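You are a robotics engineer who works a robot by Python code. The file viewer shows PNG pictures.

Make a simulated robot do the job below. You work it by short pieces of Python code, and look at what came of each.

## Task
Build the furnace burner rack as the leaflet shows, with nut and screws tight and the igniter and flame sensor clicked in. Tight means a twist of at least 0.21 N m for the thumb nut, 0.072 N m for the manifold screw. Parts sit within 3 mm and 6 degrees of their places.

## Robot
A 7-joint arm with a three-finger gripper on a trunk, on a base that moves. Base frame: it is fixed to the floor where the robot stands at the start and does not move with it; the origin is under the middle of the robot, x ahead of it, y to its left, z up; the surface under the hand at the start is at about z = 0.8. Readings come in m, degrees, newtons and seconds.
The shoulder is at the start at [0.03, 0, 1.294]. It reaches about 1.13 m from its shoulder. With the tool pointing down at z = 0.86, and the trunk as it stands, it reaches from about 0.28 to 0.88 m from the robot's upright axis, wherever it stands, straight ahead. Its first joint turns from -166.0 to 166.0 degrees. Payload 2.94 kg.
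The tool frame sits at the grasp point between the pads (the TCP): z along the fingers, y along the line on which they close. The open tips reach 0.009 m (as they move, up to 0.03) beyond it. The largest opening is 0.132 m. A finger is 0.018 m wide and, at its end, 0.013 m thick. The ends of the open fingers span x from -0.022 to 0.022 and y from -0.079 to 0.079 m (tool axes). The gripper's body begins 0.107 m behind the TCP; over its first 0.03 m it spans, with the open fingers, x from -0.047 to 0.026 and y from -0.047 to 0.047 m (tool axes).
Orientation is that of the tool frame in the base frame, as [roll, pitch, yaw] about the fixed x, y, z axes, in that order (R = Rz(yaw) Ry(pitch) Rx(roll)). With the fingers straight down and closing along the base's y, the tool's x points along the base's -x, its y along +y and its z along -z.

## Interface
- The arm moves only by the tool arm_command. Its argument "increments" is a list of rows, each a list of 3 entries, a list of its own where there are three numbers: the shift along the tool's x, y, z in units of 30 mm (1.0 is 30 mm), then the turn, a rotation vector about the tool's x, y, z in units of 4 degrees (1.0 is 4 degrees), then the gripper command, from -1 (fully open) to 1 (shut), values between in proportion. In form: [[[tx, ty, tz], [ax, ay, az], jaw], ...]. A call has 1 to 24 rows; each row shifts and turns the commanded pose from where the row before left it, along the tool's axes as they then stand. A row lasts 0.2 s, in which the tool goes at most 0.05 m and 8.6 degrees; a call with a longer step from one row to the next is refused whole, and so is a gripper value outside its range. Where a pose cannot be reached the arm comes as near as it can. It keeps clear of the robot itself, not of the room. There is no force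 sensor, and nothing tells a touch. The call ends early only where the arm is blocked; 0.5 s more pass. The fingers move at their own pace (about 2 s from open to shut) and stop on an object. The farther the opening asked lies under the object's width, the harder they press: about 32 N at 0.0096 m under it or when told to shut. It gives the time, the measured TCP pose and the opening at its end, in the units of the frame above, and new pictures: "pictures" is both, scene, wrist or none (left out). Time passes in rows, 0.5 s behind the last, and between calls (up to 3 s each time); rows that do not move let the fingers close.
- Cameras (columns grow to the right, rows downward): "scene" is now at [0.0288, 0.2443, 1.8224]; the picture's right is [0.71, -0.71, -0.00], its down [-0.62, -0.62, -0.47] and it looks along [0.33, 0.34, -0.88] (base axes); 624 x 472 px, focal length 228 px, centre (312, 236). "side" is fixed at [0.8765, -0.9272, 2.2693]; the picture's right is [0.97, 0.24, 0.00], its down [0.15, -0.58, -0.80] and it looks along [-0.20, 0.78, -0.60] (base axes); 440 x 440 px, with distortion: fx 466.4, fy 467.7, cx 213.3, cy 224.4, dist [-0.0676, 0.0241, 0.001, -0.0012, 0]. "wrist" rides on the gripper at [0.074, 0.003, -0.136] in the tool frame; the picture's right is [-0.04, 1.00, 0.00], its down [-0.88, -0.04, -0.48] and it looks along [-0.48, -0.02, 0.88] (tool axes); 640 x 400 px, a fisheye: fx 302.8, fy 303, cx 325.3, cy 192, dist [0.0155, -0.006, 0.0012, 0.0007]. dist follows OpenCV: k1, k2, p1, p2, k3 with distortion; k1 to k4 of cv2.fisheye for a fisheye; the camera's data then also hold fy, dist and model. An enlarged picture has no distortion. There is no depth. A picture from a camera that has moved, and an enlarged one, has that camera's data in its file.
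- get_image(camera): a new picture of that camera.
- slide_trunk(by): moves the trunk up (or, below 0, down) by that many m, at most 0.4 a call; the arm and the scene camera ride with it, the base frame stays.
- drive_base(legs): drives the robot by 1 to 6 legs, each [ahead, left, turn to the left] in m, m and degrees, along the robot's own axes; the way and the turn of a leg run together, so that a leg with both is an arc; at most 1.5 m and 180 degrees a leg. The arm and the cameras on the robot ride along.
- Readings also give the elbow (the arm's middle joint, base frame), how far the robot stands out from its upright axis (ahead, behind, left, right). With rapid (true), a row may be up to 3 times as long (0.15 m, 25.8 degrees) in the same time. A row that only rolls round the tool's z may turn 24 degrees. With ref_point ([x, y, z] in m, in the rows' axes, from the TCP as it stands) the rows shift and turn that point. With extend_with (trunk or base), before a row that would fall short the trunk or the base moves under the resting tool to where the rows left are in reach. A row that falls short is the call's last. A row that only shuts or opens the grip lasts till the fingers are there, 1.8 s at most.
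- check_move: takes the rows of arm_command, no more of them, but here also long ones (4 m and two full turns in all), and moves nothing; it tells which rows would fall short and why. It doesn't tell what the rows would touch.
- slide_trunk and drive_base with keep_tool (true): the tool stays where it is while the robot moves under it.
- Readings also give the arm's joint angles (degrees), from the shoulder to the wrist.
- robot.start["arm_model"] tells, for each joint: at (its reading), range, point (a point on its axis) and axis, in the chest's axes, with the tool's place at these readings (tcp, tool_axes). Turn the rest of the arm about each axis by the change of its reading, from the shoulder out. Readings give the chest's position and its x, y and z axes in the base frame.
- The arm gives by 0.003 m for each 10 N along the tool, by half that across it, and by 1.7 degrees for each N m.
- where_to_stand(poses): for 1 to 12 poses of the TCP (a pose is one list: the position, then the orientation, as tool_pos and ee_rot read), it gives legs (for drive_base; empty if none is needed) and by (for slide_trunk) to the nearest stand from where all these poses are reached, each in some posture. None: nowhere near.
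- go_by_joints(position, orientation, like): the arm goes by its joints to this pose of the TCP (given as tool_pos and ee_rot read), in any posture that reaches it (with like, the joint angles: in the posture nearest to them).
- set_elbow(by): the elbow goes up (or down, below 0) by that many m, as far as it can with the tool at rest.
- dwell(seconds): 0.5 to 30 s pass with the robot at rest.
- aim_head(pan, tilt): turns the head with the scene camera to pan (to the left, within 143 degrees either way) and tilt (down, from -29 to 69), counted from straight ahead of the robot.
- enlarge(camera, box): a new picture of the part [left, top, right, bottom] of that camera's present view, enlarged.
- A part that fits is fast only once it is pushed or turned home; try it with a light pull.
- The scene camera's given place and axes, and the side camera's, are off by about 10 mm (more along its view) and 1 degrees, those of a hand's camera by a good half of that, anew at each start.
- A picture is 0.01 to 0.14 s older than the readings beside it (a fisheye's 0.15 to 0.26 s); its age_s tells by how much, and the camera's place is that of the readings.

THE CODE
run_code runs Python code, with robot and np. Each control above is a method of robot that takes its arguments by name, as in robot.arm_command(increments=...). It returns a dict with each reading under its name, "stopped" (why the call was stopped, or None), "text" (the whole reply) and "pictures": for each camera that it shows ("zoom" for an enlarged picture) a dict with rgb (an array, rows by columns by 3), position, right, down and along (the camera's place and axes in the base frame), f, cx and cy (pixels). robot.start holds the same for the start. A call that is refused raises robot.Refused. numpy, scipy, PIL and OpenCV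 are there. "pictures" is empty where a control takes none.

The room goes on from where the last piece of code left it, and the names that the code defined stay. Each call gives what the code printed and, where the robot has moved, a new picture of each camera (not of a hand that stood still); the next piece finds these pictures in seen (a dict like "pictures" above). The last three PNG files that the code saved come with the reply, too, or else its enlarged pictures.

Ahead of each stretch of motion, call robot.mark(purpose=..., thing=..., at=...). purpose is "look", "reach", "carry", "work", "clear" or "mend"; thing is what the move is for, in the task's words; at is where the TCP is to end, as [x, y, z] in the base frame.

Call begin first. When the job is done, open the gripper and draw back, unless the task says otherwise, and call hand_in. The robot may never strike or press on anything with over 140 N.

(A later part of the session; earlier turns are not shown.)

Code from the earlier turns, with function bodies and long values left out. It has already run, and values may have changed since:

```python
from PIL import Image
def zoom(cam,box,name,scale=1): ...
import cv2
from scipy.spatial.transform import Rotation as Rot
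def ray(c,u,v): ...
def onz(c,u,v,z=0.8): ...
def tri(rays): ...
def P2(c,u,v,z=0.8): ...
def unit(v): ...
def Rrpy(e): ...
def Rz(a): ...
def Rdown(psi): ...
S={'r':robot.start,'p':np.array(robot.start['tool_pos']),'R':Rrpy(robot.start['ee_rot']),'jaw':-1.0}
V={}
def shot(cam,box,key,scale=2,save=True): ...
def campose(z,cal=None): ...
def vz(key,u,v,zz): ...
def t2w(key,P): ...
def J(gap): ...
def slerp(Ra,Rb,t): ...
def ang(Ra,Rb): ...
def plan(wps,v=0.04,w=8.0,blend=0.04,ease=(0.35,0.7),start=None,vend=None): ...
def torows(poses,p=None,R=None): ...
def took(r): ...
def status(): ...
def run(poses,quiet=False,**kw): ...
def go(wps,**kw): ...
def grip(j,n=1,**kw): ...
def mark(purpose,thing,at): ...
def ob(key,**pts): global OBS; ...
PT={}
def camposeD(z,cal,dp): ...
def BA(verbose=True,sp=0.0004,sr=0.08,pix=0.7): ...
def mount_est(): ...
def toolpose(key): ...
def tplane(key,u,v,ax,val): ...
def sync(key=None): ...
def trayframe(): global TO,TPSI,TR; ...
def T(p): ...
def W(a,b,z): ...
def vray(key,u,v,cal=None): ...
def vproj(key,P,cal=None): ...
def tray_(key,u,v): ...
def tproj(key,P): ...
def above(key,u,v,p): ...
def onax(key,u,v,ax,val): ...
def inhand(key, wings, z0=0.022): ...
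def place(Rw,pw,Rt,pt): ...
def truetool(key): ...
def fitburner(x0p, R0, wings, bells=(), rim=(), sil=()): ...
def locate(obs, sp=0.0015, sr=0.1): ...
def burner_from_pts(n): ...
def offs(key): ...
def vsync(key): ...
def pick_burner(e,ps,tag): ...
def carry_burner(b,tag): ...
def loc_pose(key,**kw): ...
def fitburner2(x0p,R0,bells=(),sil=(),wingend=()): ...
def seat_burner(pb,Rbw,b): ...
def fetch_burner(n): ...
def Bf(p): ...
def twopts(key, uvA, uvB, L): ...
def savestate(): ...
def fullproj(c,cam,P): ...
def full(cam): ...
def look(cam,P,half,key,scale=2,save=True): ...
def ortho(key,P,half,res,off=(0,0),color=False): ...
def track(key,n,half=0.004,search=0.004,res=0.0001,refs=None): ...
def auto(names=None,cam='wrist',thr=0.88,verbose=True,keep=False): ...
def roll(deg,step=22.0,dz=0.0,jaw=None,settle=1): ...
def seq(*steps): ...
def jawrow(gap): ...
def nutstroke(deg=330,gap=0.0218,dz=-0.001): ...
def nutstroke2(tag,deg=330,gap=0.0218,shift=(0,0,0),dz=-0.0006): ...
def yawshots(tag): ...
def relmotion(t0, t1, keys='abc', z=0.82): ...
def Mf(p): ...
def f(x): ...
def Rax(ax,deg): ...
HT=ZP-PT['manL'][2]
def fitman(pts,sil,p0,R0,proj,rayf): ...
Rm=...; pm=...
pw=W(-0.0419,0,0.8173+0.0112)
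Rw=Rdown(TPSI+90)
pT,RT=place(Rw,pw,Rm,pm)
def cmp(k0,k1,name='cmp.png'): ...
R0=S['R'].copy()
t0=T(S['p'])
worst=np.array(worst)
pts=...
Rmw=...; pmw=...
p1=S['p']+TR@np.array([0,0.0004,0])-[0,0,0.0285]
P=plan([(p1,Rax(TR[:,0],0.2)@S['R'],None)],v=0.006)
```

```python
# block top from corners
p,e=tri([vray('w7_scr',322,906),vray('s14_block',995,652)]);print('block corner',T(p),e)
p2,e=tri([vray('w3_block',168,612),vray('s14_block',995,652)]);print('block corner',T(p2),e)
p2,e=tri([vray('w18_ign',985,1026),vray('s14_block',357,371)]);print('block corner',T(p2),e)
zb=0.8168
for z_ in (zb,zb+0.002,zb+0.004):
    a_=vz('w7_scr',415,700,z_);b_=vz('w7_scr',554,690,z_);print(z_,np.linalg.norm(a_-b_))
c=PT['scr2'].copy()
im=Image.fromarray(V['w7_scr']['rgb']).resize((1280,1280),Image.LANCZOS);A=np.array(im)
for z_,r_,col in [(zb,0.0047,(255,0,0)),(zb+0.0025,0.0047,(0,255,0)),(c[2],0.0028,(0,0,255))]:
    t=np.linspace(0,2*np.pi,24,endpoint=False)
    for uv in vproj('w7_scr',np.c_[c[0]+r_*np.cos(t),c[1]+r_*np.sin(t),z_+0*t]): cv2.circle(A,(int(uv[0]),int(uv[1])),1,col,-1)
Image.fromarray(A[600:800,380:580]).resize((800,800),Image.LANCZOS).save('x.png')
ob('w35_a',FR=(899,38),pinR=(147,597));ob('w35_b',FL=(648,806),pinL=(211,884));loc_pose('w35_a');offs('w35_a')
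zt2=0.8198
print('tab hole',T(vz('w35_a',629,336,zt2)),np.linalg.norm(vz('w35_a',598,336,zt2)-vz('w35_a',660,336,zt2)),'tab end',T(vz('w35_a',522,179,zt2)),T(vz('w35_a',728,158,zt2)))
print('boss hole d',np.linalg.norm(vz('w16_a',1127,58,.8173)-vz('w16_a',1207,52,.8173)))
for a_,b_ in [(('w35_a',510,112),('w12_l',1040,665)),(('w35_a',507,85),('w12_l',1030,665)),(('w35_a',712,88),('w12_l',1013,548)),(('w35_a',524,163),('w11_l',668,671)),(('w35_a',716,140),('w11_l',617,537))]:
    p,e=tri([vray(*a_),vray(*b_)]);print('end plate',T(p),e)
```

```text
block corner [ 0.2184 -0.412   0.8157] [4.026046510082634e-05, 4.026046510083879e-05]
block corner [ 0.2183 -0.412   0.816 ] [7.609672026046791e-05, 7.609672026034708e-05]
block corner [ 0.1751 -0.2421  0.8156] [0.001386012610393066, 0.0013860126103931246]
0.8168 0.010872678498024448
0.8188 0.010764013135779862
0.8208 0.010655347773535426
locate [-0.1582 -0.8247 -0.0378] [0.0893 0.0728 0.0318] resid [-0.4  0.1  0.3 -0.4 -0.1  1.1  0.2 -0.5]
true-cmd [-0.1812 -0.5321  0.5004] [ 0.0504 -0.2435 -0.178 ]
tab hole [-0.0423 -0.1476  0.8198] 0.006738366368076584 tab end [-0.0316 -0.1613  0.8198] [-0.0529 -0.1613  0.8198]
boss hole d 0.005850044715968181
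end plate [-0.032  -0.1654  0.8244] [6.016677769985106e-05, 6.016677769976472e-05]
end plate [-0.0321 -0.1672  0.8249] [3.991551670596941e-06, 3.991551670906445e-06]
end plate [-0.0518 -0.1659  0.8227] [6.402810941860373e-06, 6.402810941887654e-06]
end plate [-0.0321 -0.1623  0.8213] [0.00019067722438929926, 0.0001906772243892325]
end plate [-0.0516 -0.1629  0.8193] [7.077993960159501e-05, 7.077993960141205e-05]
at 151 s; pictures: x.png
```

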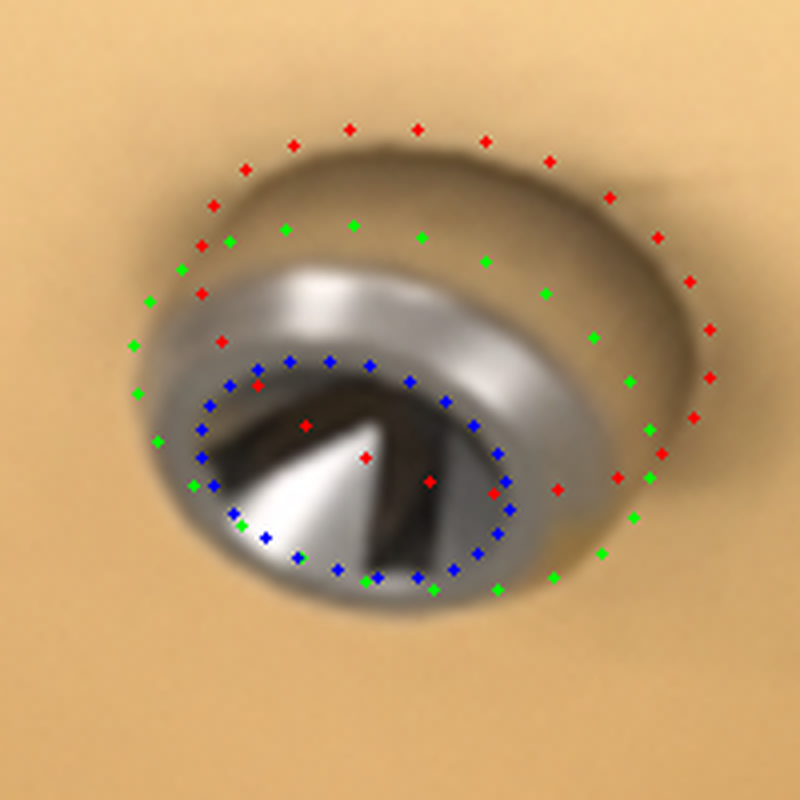

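```python
status()
import inspect
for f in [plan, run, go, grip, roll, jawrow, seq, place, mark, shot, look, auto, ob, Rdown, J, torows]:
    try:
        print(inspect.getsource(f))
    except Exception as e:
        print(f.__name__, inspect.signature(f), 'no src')
print(sorted(V.keys()))
print({k:np.round(v,4).tolist() for k,v in PT.items()})
```

```text
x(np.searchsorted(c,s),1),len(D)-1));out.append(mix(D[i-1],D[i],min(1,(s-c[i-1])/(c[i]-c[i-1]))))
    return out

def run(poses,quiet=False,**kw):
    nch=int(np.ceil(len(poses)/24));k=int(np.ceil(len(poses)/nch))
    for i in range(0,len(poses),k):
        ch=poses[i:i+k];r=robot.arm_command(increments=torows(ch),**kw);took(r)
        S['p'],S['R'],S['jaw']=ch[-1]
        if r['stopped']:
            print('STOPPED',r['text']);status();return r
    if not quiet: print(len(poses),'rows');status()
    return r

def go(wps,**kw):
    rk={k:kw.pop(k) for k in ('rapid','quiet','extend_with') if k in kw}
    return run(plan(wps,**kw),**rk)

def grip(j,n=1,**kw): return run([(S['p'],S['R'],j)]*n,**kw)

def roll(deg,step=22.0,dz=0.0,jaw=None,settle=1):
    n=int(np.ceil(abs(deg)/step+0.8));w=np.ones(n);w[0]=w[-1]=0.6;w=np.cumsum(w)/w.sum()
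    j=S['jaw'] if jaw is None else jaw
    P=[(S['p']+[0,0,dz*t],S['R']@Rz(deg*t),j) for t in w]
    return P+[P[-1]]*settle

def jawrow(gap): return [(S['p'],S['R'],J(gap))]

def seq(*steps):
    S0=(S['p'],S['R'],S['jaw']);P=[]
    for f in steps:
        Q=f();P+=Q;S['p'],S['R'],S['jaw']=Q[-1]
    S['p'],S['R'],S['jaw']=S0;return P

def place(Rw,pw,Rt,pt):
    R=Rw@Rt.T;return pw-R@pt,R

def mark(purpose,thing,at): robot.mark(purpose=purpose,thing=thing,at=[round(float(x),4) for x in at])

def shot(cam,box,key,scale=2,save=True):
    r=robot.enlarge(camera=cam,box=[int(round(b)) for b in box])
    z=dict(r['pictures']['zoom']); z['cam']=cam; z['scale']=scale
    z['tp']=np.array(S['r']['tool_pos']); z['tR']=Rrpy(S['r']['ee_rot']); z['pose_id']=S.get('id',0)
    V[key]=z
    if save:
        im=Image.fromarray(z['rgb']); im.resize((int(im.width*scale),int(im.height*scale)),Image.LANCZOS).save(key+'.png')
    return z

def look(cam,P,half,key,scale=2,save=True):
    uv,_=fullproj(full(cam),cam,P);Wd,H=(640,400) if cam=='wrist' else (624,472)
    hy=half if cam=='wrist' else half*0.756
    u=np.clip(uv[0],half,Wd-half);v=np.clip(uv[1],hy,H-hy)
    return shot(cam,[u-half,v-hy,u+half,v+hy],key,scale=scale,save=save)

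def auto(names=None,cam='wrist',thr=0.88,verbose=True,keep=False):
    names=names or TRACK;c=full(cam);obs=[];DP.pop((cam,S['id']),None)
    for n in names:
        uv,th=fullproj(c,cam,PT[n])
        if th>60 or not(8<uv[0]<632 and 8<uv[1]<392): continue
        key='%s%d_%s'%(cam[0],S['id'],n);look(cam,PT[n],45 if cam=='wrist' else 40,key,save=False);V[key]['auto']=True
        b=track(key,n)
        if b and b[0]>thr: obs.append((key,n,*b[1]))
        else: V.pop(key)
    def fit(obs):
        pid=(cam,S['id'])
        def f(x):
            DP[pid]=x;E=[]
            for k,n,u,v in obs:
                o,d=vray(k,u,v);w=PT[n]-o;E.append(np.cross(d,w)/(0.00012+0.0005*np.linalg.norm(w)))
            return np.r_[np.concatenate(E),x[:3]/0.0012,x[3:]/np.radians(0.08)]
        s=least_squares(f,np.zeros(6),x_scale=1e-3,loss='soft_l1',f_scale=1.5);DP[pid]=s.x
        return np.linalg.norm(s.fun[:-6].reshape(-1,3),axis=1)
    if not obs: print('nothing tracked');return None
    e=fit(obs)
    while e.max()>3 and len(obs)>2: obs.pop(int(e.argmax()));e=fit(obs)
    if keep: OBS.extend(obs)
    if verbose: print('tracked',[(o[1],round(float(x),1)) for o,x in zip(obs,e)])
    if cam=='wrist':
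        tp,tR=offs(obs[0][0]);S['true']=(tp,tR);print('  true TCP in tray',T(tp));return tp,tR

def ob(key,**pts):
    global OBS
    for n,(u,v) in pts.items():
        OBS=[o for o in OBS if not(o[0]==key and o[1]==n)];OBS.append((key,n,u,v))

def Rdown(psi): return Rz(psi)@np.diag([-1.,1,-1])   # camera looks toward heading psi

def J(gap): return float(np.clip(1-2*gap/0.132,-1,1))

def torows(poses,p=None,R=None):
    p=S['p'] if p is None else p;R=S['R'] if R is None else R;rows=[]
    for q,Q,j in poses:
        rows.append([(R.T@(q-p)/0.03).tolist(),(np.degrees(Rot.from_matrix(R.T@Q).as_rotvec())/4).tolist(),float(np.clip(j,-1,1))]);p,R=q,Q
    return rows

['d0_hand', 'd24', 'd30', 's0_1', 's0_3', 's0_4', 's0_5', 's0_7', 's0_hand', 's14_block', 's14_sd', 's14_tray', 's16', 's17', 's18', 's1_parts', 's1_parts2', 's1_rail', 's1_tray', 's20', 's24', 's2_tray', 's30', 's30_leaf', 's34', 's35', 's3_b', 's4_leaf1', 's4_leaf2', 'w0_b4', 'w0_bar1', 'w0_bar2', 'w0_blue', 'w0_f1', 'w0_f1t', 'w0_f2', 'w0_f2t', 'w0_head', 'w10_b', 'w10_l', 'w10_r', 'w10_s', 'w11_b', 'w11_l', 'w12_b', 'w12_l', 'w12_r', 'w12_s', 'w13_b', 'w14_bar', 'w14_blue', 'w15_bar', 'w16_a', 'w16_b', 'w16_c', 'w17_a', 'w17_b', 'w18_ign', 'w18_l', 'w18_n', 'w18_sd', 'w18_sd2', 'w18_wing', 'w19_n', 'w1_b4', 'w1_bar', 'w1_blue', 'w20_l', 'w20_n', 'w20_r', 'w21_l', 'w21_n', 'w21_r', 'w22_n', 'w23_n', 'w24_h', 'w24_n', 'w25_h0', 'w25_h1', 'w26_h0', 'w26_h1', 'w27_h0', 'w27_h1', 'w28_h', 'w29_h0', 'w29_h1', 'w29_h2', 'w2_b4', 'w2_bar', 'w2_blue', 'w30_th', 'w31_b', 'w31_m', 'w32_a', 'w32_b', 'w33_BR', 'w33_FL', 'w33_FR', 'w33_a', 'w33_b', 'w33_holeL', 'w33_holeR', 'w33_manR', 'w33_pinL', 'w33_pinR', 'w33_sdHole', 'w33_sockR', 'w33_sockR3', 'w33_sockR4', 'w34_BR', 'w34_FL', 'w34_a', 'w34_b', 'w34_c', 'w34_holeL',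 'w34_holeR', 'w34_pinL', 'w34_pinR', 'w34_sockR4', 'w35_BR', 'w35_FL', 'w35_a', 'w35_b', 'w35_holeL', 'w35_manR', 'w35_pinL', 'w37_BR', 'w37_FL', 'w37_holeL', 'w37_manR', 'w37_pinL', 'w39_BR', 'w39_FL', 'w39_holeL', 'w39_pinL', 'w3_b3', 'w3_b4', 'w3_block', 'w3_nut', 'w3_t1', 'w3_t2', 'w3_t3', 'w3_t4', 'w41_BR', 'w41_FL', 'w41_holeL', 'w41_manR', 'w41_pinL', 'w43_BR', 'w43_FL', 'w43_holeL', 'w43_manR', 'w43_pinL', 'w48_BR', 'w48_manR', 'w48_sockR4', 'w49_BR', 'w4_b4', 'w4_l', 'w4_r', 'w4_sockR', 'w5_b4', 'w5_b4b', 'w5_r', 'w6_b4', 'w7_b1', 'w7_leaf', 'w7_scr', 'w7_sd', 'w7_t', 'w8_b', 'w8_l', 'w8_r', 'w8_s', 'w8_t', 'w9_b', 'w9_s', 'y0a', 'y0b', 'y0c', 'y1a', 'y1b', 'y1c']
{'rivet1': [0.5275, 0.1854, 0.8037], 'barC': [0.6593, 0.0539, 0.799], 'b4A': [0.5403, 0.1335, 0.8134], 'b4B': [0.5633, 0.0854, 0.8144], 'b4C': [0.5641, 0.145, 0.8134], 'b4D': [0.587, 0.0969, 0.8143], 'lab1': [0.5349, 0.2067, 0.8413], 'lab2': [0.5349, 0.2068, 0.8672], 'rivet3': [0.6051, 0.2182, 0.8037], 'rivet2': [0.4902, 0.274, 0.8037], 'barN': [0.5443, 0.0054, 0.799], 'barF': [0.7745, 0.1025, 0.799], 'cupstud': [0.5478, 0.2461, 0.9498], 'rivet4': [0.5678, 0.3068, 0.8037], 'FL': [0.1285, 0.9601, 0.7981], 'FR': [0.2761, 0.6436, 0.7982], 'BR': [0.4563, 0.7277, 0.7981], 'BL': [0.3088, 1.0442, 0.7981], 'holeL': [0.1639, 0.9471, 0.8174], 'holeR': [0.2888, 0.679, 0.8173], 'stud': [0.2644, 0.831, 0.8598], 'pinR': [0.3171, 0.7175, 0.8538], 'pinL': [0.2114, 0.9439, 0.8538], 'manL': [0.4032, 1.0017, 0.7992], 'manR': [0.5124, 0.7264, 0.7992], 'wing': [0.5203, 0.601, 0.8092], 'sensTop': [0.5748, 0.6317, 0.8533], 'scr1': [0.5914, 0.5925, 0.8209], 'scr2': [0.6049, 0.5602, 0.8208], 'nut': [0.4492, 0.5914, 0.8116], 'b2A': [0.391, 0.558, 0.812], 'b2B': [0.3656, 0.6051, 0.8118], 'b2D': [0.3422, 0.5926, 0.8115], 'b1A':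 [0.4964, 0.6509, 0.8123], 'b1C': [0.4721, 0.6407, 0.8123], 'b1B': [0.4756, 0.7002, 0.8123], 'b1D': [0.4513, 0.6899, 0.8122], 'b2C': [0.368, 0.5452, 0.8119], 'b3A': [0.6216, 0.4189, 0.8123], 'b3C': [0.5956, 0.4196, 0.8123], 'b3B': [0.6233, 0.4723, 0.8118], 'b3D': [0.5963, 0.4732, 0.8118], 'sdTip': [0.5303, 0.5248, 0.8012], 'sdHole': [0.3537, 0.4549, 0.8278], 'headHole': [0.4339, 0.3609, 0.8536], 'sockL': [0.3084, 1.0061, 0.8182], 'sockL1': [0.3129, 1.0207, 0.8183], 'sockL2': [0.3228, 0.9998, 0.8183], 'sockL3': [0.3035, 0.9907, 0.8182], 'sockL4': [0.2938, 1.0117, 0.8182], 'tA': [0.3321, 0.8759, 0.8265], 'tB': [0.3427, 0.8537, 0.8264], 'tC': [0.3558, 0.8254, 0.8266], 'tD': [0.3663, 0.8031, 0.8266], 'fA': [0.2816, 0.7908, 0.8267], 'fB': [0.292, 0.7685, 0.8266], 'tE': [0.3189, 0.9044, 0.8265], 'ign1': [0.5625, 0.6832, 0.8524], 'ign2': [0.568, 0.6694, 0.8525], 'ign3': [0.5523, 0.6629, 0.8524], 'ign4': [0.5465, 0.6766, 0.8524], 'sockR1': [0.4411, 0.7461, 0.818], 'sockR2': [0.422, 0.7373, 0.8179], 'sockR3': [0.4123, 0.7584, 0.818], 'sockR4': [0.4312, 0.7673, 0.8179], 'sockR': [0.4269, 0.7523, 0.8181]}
at 151 s; pictures: none, as the robot has not moved
```

```python
status()
```

```text
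t 151.0 pos [0.2422, 0.7686, 0.8524] rot [-168.9, 0.1, -64.9] gap 0.0221 j [-35.7, 17.3, 61.4, 87.8, -56.7, 6.9, -2.1] stop None
  meas-cmd mm [ 0.078  -0.0153 -0.1201] deg [ 0.0543 -0.2287 -0.1357] base [-0.0706, 0.3686, 20.9] chest z 1.2944
at 151 s; pictures: none, as the robot has not moved
```

```python
from PIL import Image
for c in ['scene','side','wrist']:
    r=robot.get_image(camera=c)
    im=Image.fromarray(r['pictures'][c]['rgb']); im.resize((im.width*2,im.height*2),Image.LANCZOS).save('cur_%s.png'%c)
```

```text
at 151 s; pictures: cur_scene.png, cur_side.png, cur_wrist.png
```

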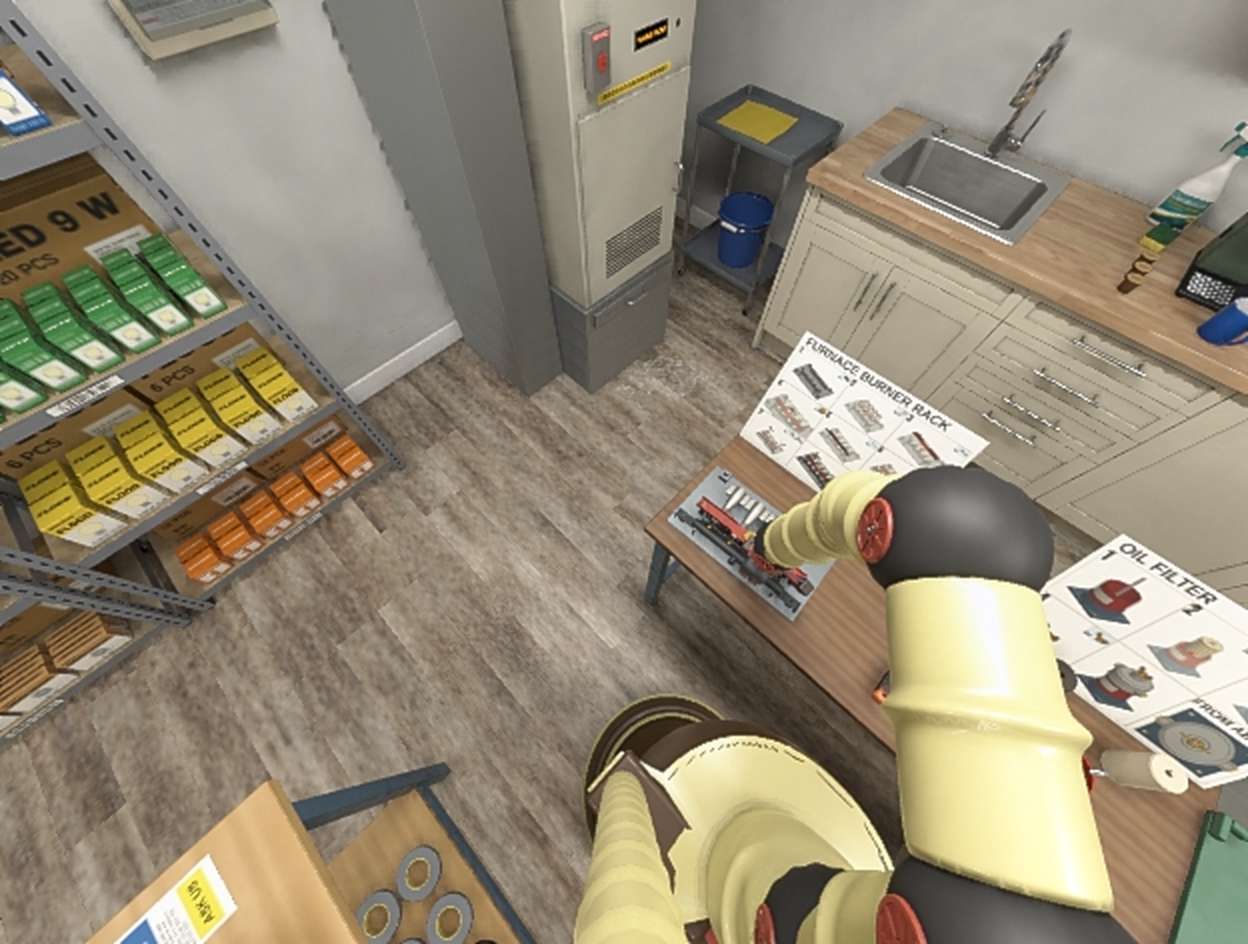

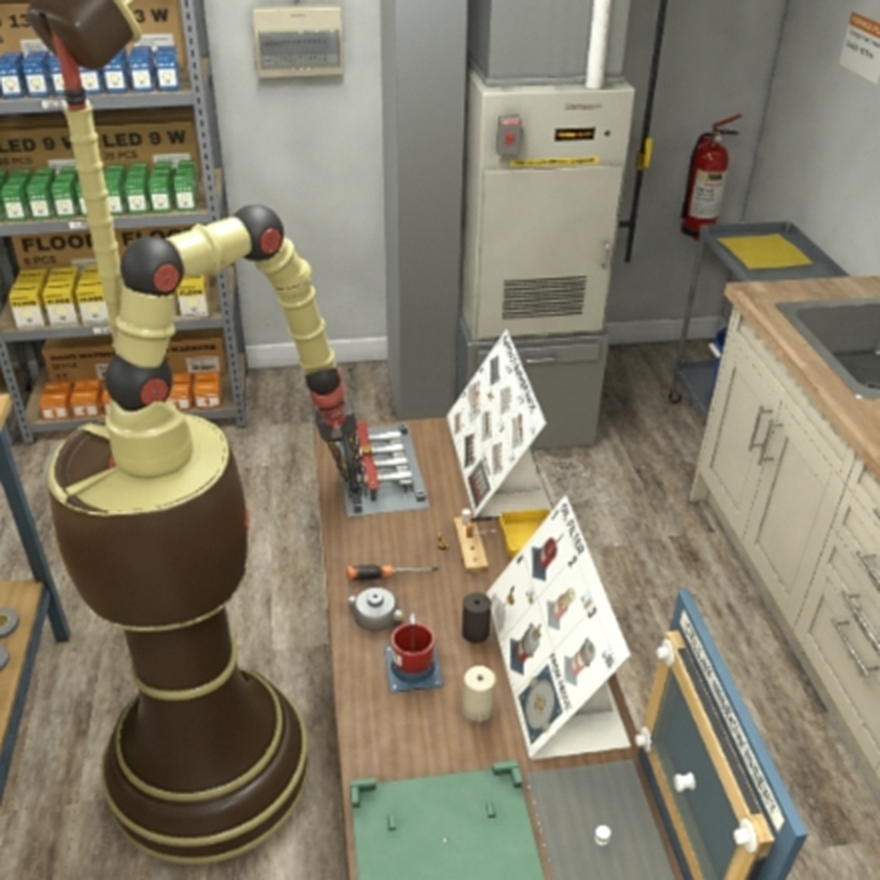

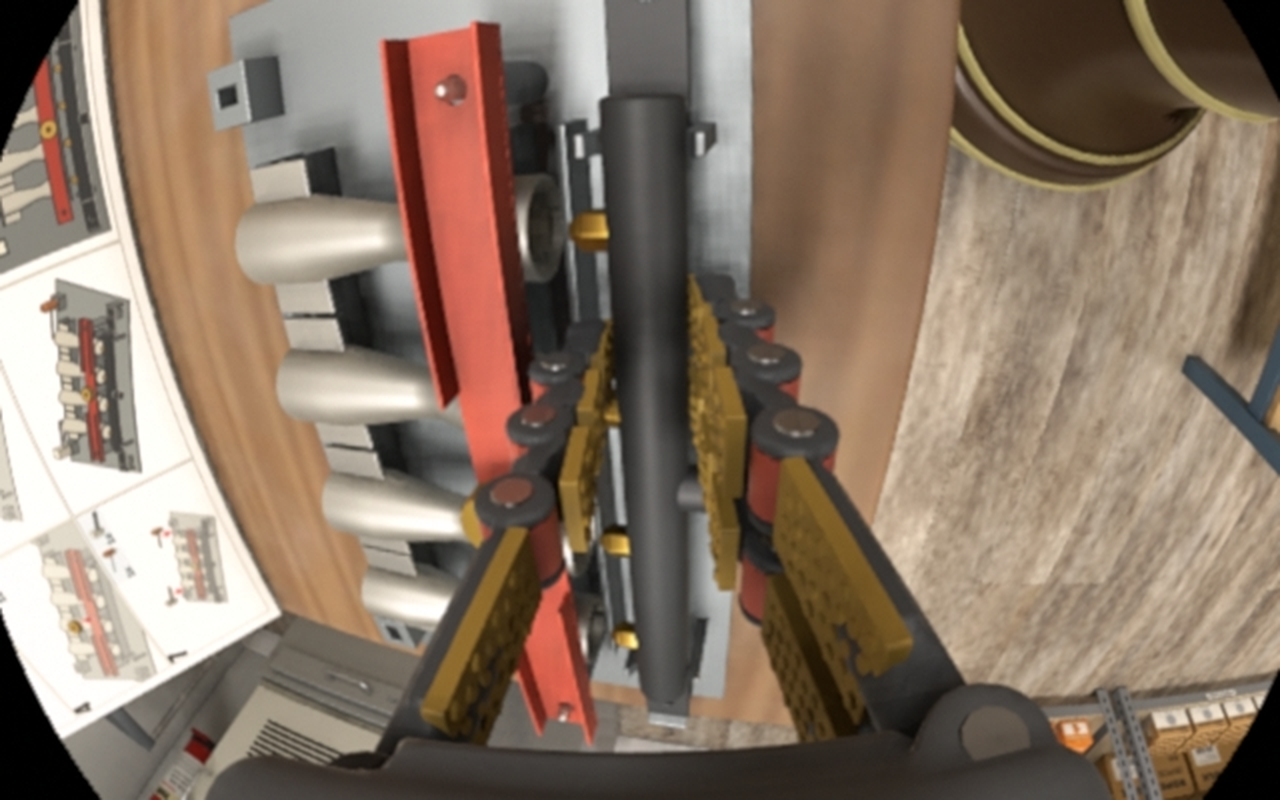

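```python
def show(key,name=None):
    z=V[key];im=Image.fromarray(z['rgb']);s=z['scale'];im.resize((int(im.width*s),int(im.height*s)),Image.LANCZOS).save((name or key+'_re')+'.png')
show('w7_scr');show('w18_sd');show('s30_leaf')
```

```text
at 151 s; pictures: w7_scr_re.png, w18_sd_re.png, s30_leaf_re.png
```

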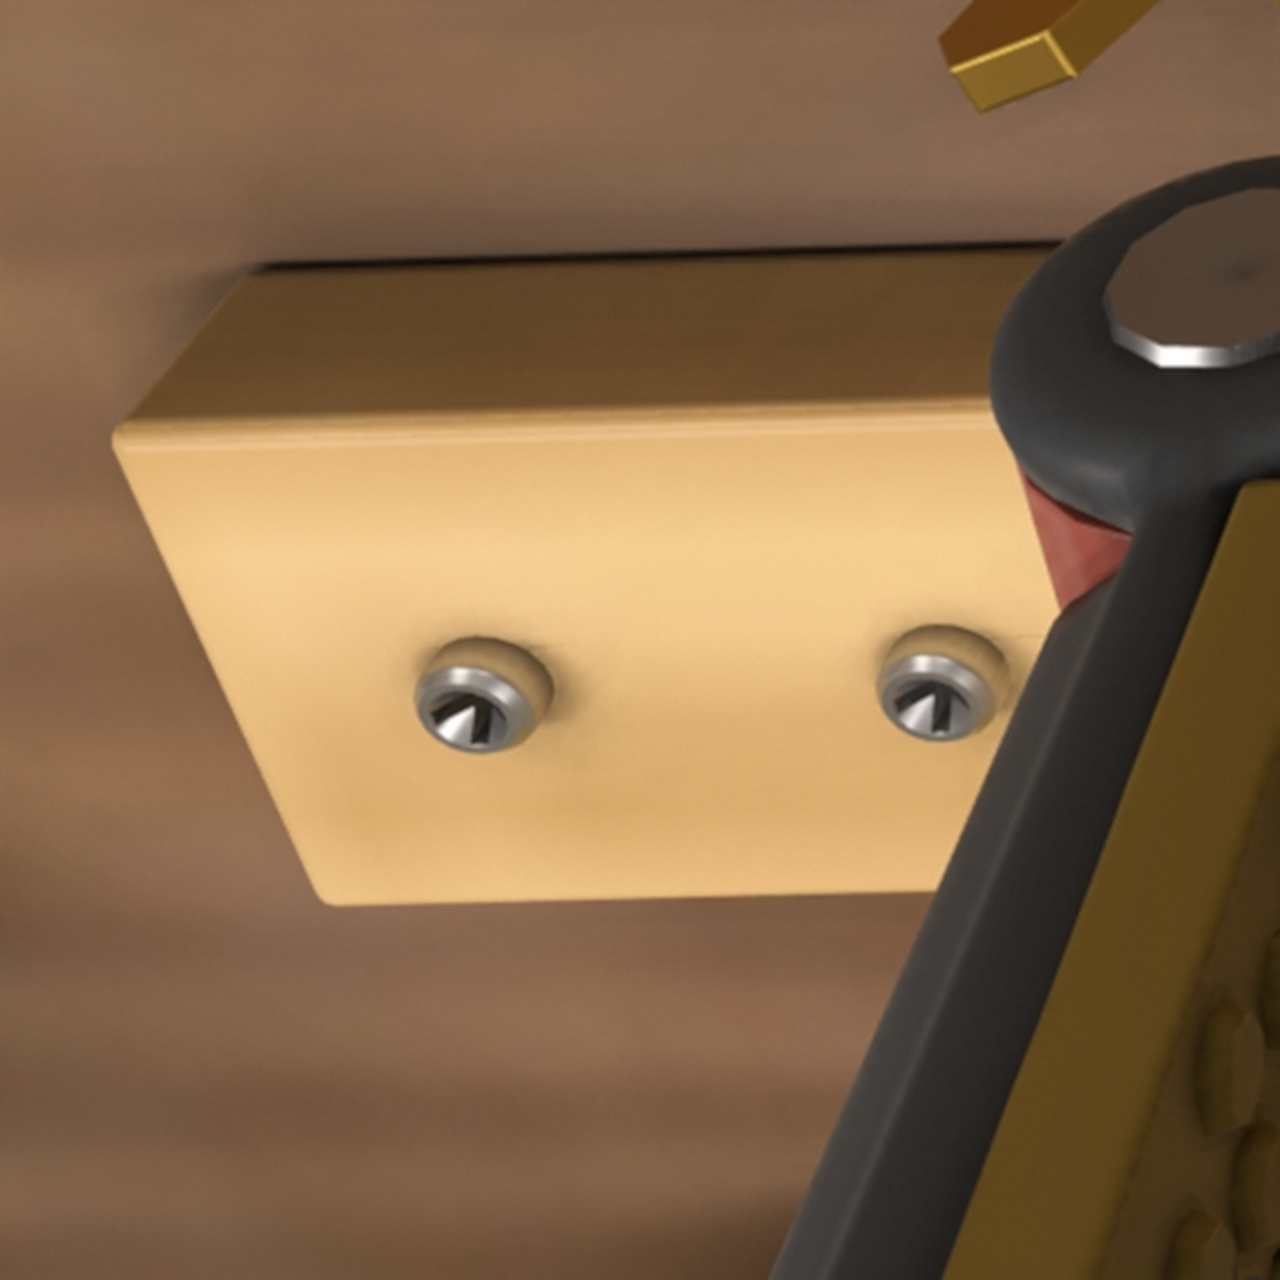

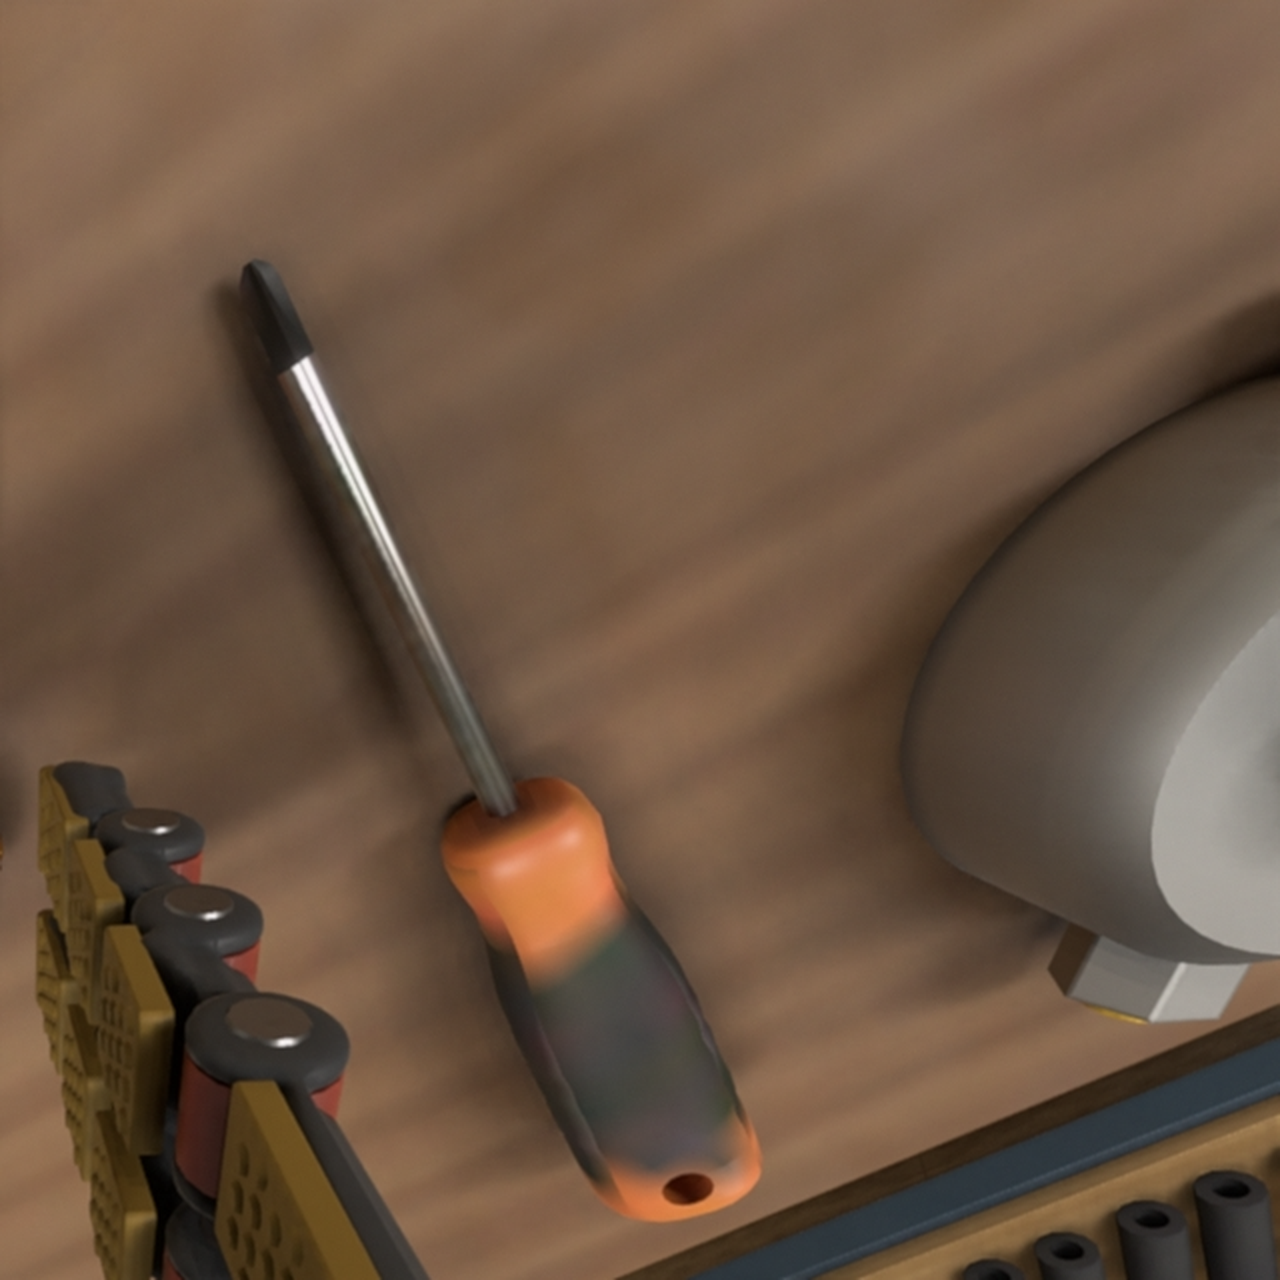

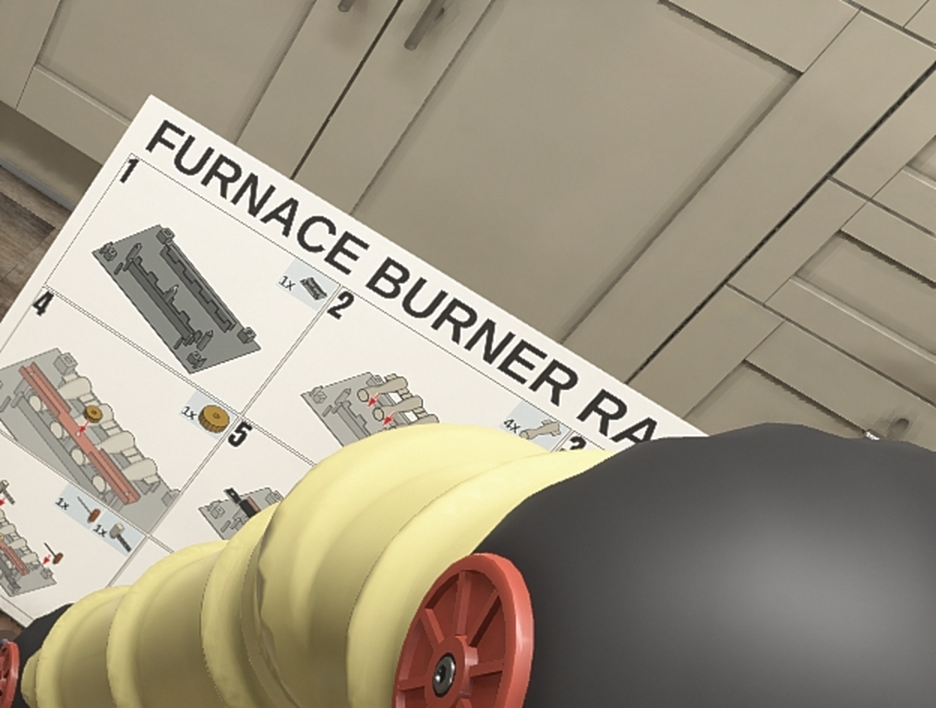

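```python
show('s4_leaf1');show('s4_leaf2');show('w7_leaf')
```

```text
at 151 s; pictures: s4_leaf1_re.png, s4_leaf2_re.png, w7_leaf_re.png
```

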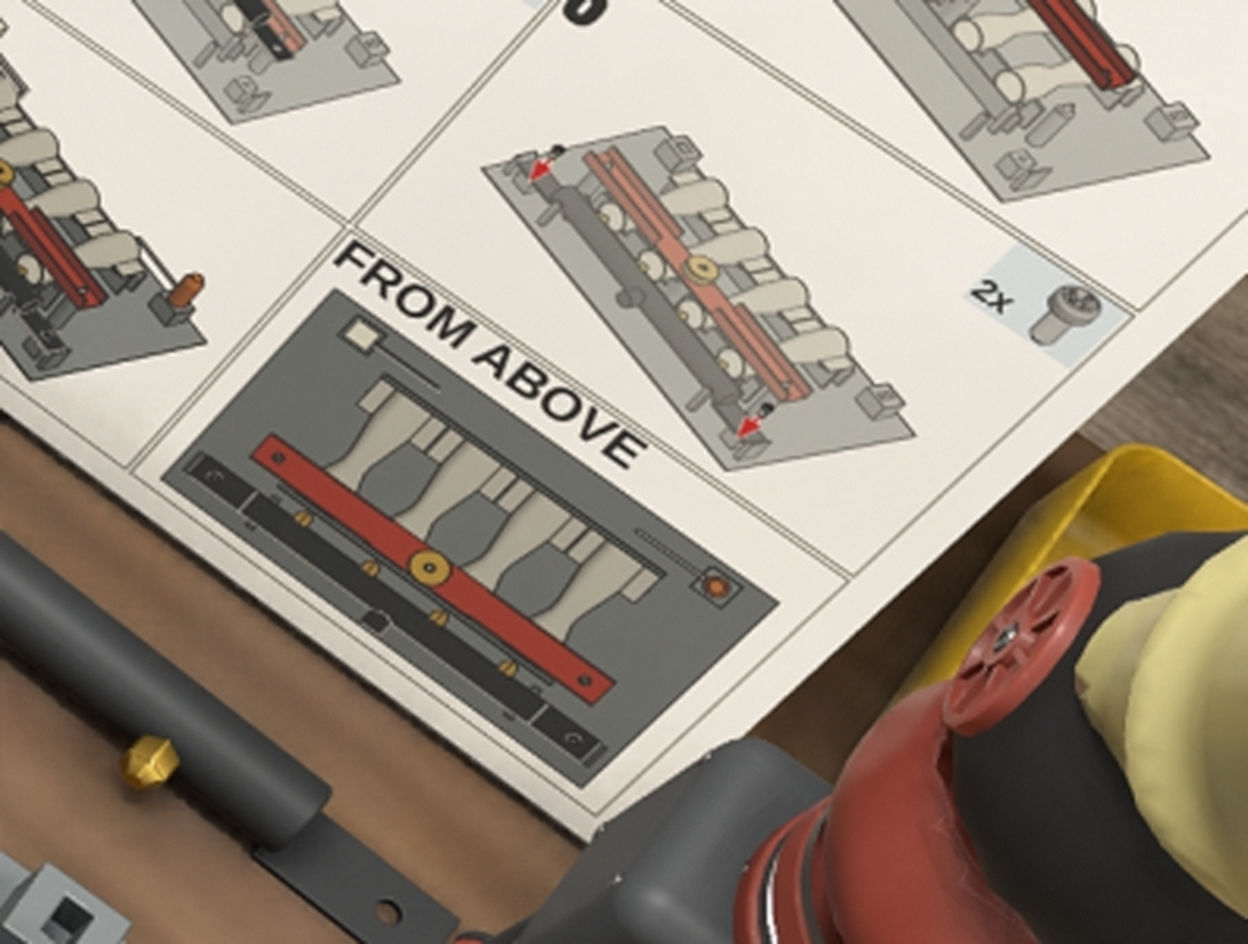

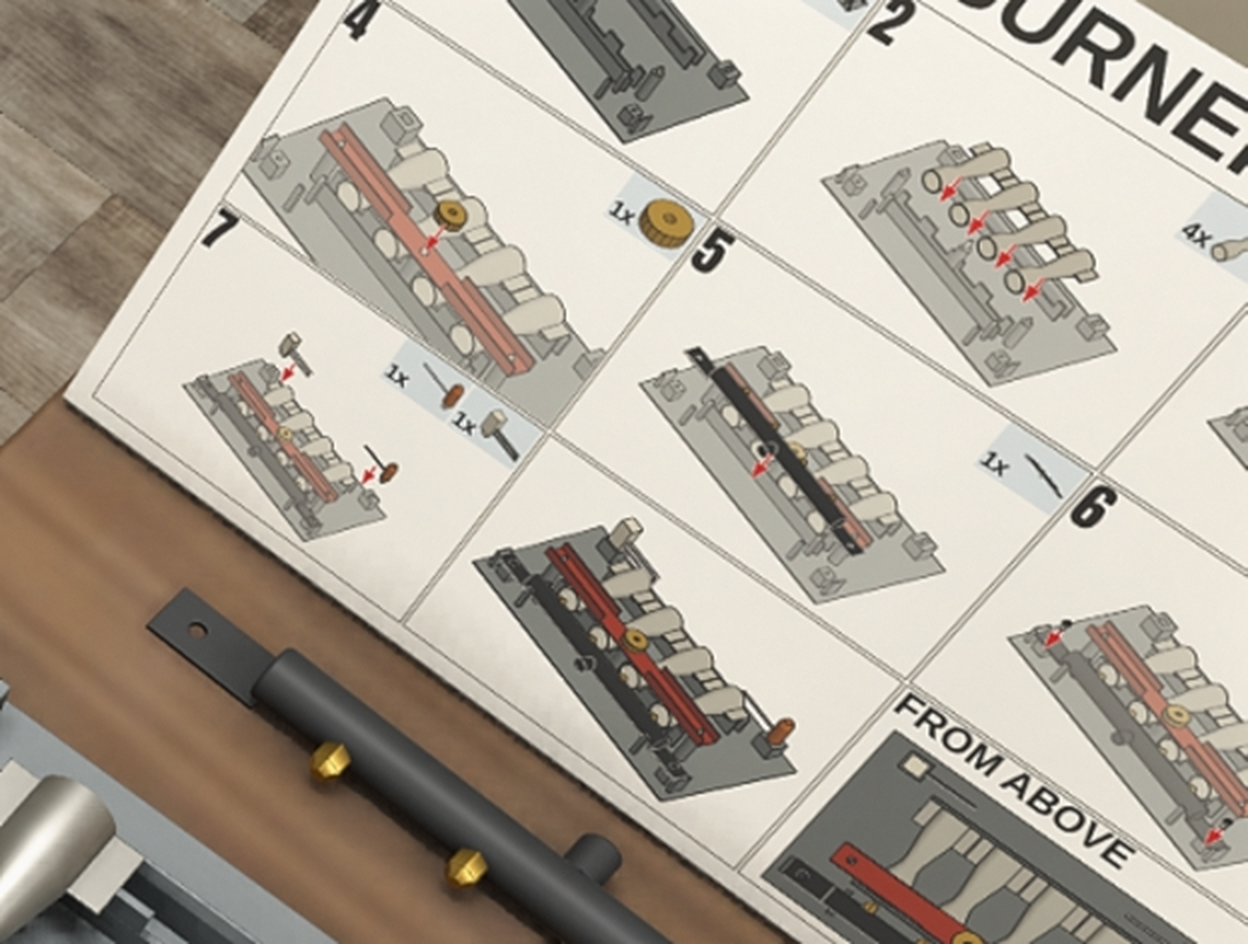

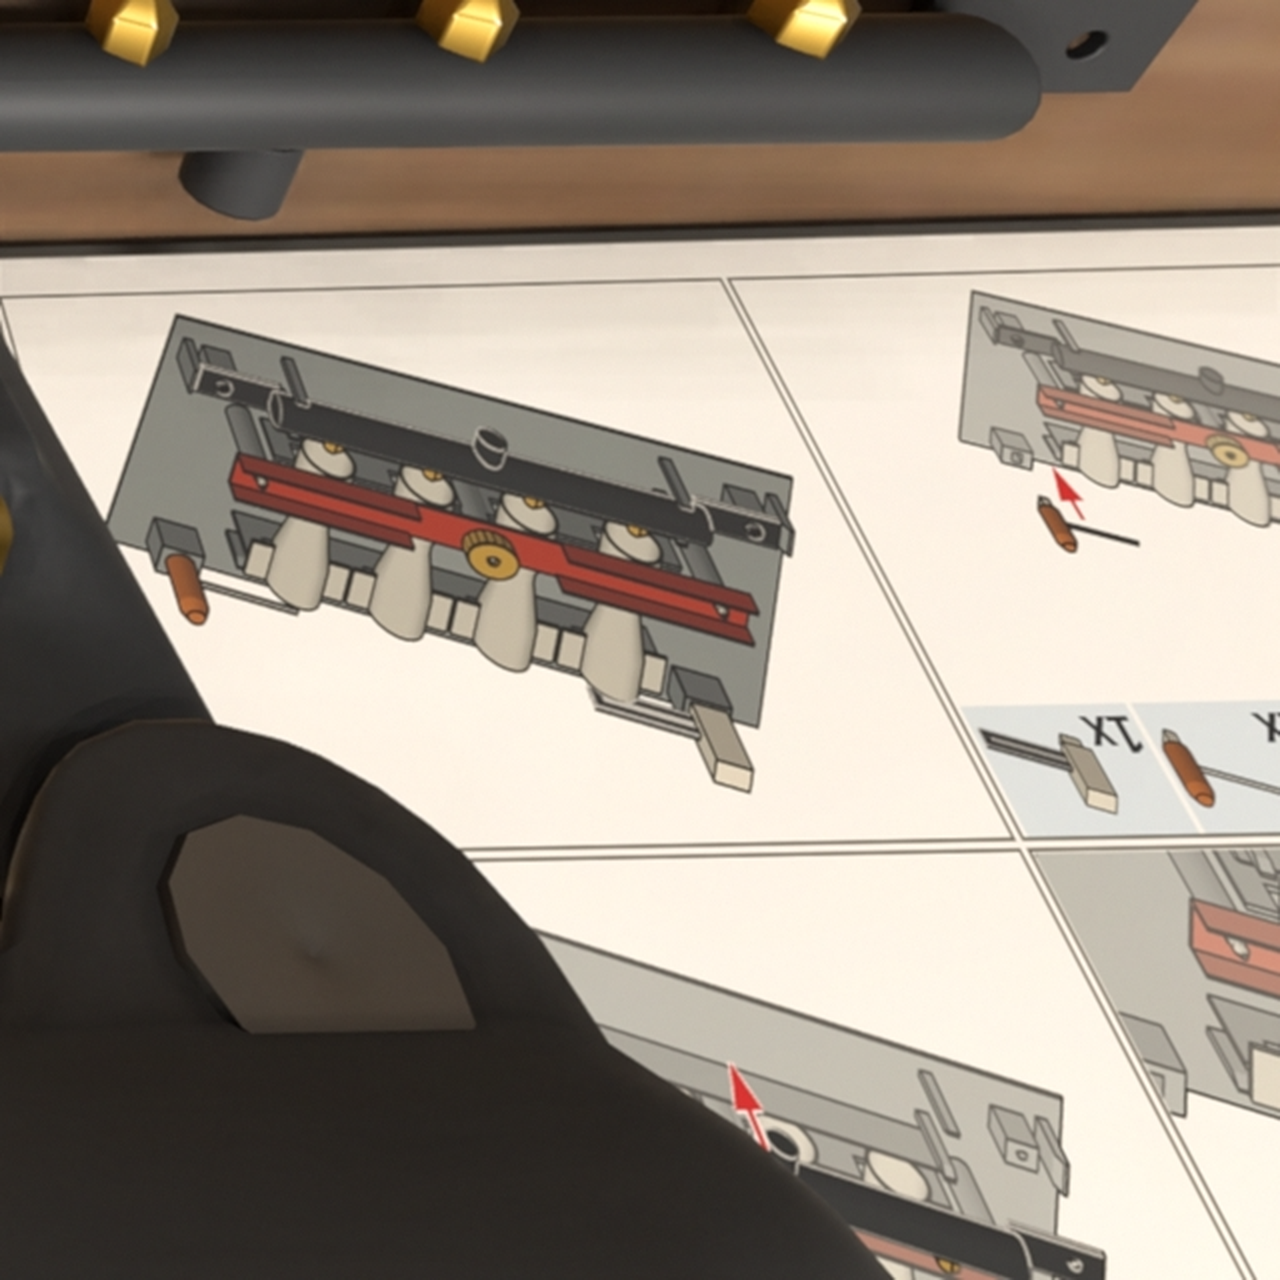

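```python
import json
am=robot.start['arm_model'];print(json.dumps(am))
print({k:v for k,v in S['r'].items() if k not in('pictures','text')})
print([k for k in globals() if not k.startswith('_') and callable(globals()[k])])
```

```text
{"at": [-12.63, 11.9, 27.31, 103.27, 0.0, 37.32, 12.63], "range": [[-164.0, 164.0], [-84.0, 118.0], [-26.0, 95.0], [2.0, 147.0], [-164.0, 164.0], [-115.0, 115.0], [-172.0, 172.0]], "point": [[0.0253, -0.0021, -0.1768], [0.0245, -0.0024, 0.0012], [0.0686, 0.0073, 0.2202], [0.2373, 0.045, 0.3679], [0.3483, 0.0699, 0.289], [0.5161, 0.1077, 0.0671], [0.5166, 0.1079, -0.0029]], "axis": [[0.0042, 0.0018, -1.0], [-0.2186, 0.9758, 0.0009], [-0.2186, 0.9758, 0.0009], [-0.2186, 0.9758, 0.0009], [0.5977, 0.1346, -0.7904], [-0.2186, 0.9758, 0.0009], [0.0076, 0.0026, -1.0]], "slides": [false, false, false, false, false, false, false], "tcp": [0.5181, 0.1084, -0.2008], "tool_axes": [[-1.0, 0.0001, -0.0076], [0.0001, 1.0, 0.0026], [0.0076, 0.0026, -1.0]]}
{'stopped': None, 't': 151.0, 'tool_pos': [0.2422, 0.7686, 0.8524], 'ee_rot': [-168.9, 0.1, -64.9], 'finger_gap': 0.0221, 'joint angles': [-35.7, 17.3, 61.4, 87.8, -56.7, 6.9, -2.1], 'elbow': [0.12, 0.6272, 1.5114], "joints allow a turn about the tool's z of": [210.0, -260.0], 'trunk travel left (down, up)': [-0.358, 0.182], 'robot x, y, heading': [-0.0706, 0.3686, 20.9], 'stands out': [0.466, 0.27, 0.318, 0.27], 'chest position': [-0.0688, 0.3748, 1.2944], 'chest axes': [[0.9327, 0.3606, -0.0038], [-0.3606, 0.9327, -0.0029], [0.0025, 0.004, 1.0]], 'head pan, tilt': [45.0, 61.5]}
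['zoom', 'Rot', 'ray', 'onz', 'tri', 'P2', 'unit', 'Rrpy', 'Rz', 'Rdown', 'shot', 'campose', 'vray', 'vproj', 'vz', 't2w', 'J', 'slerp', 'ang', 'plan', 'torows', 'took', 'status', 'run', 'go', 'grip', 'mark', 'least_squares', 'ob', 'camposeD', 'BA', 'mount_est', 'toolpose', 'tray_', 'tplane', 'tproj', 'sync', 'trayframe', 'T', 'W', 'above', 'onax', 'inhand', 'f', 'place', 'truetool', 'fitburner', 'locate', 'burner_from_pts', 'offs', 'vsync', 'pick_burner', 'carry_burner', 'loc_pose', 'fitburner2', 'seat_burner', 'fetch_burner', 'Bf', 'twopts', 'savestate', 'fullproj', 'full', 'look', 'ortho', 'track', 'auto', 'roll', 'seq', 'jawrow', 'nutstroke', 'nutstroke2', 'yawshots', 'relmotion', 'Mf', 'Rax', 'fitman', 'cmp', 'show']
at 151 s; pictures: none, as the robot has not moved
```

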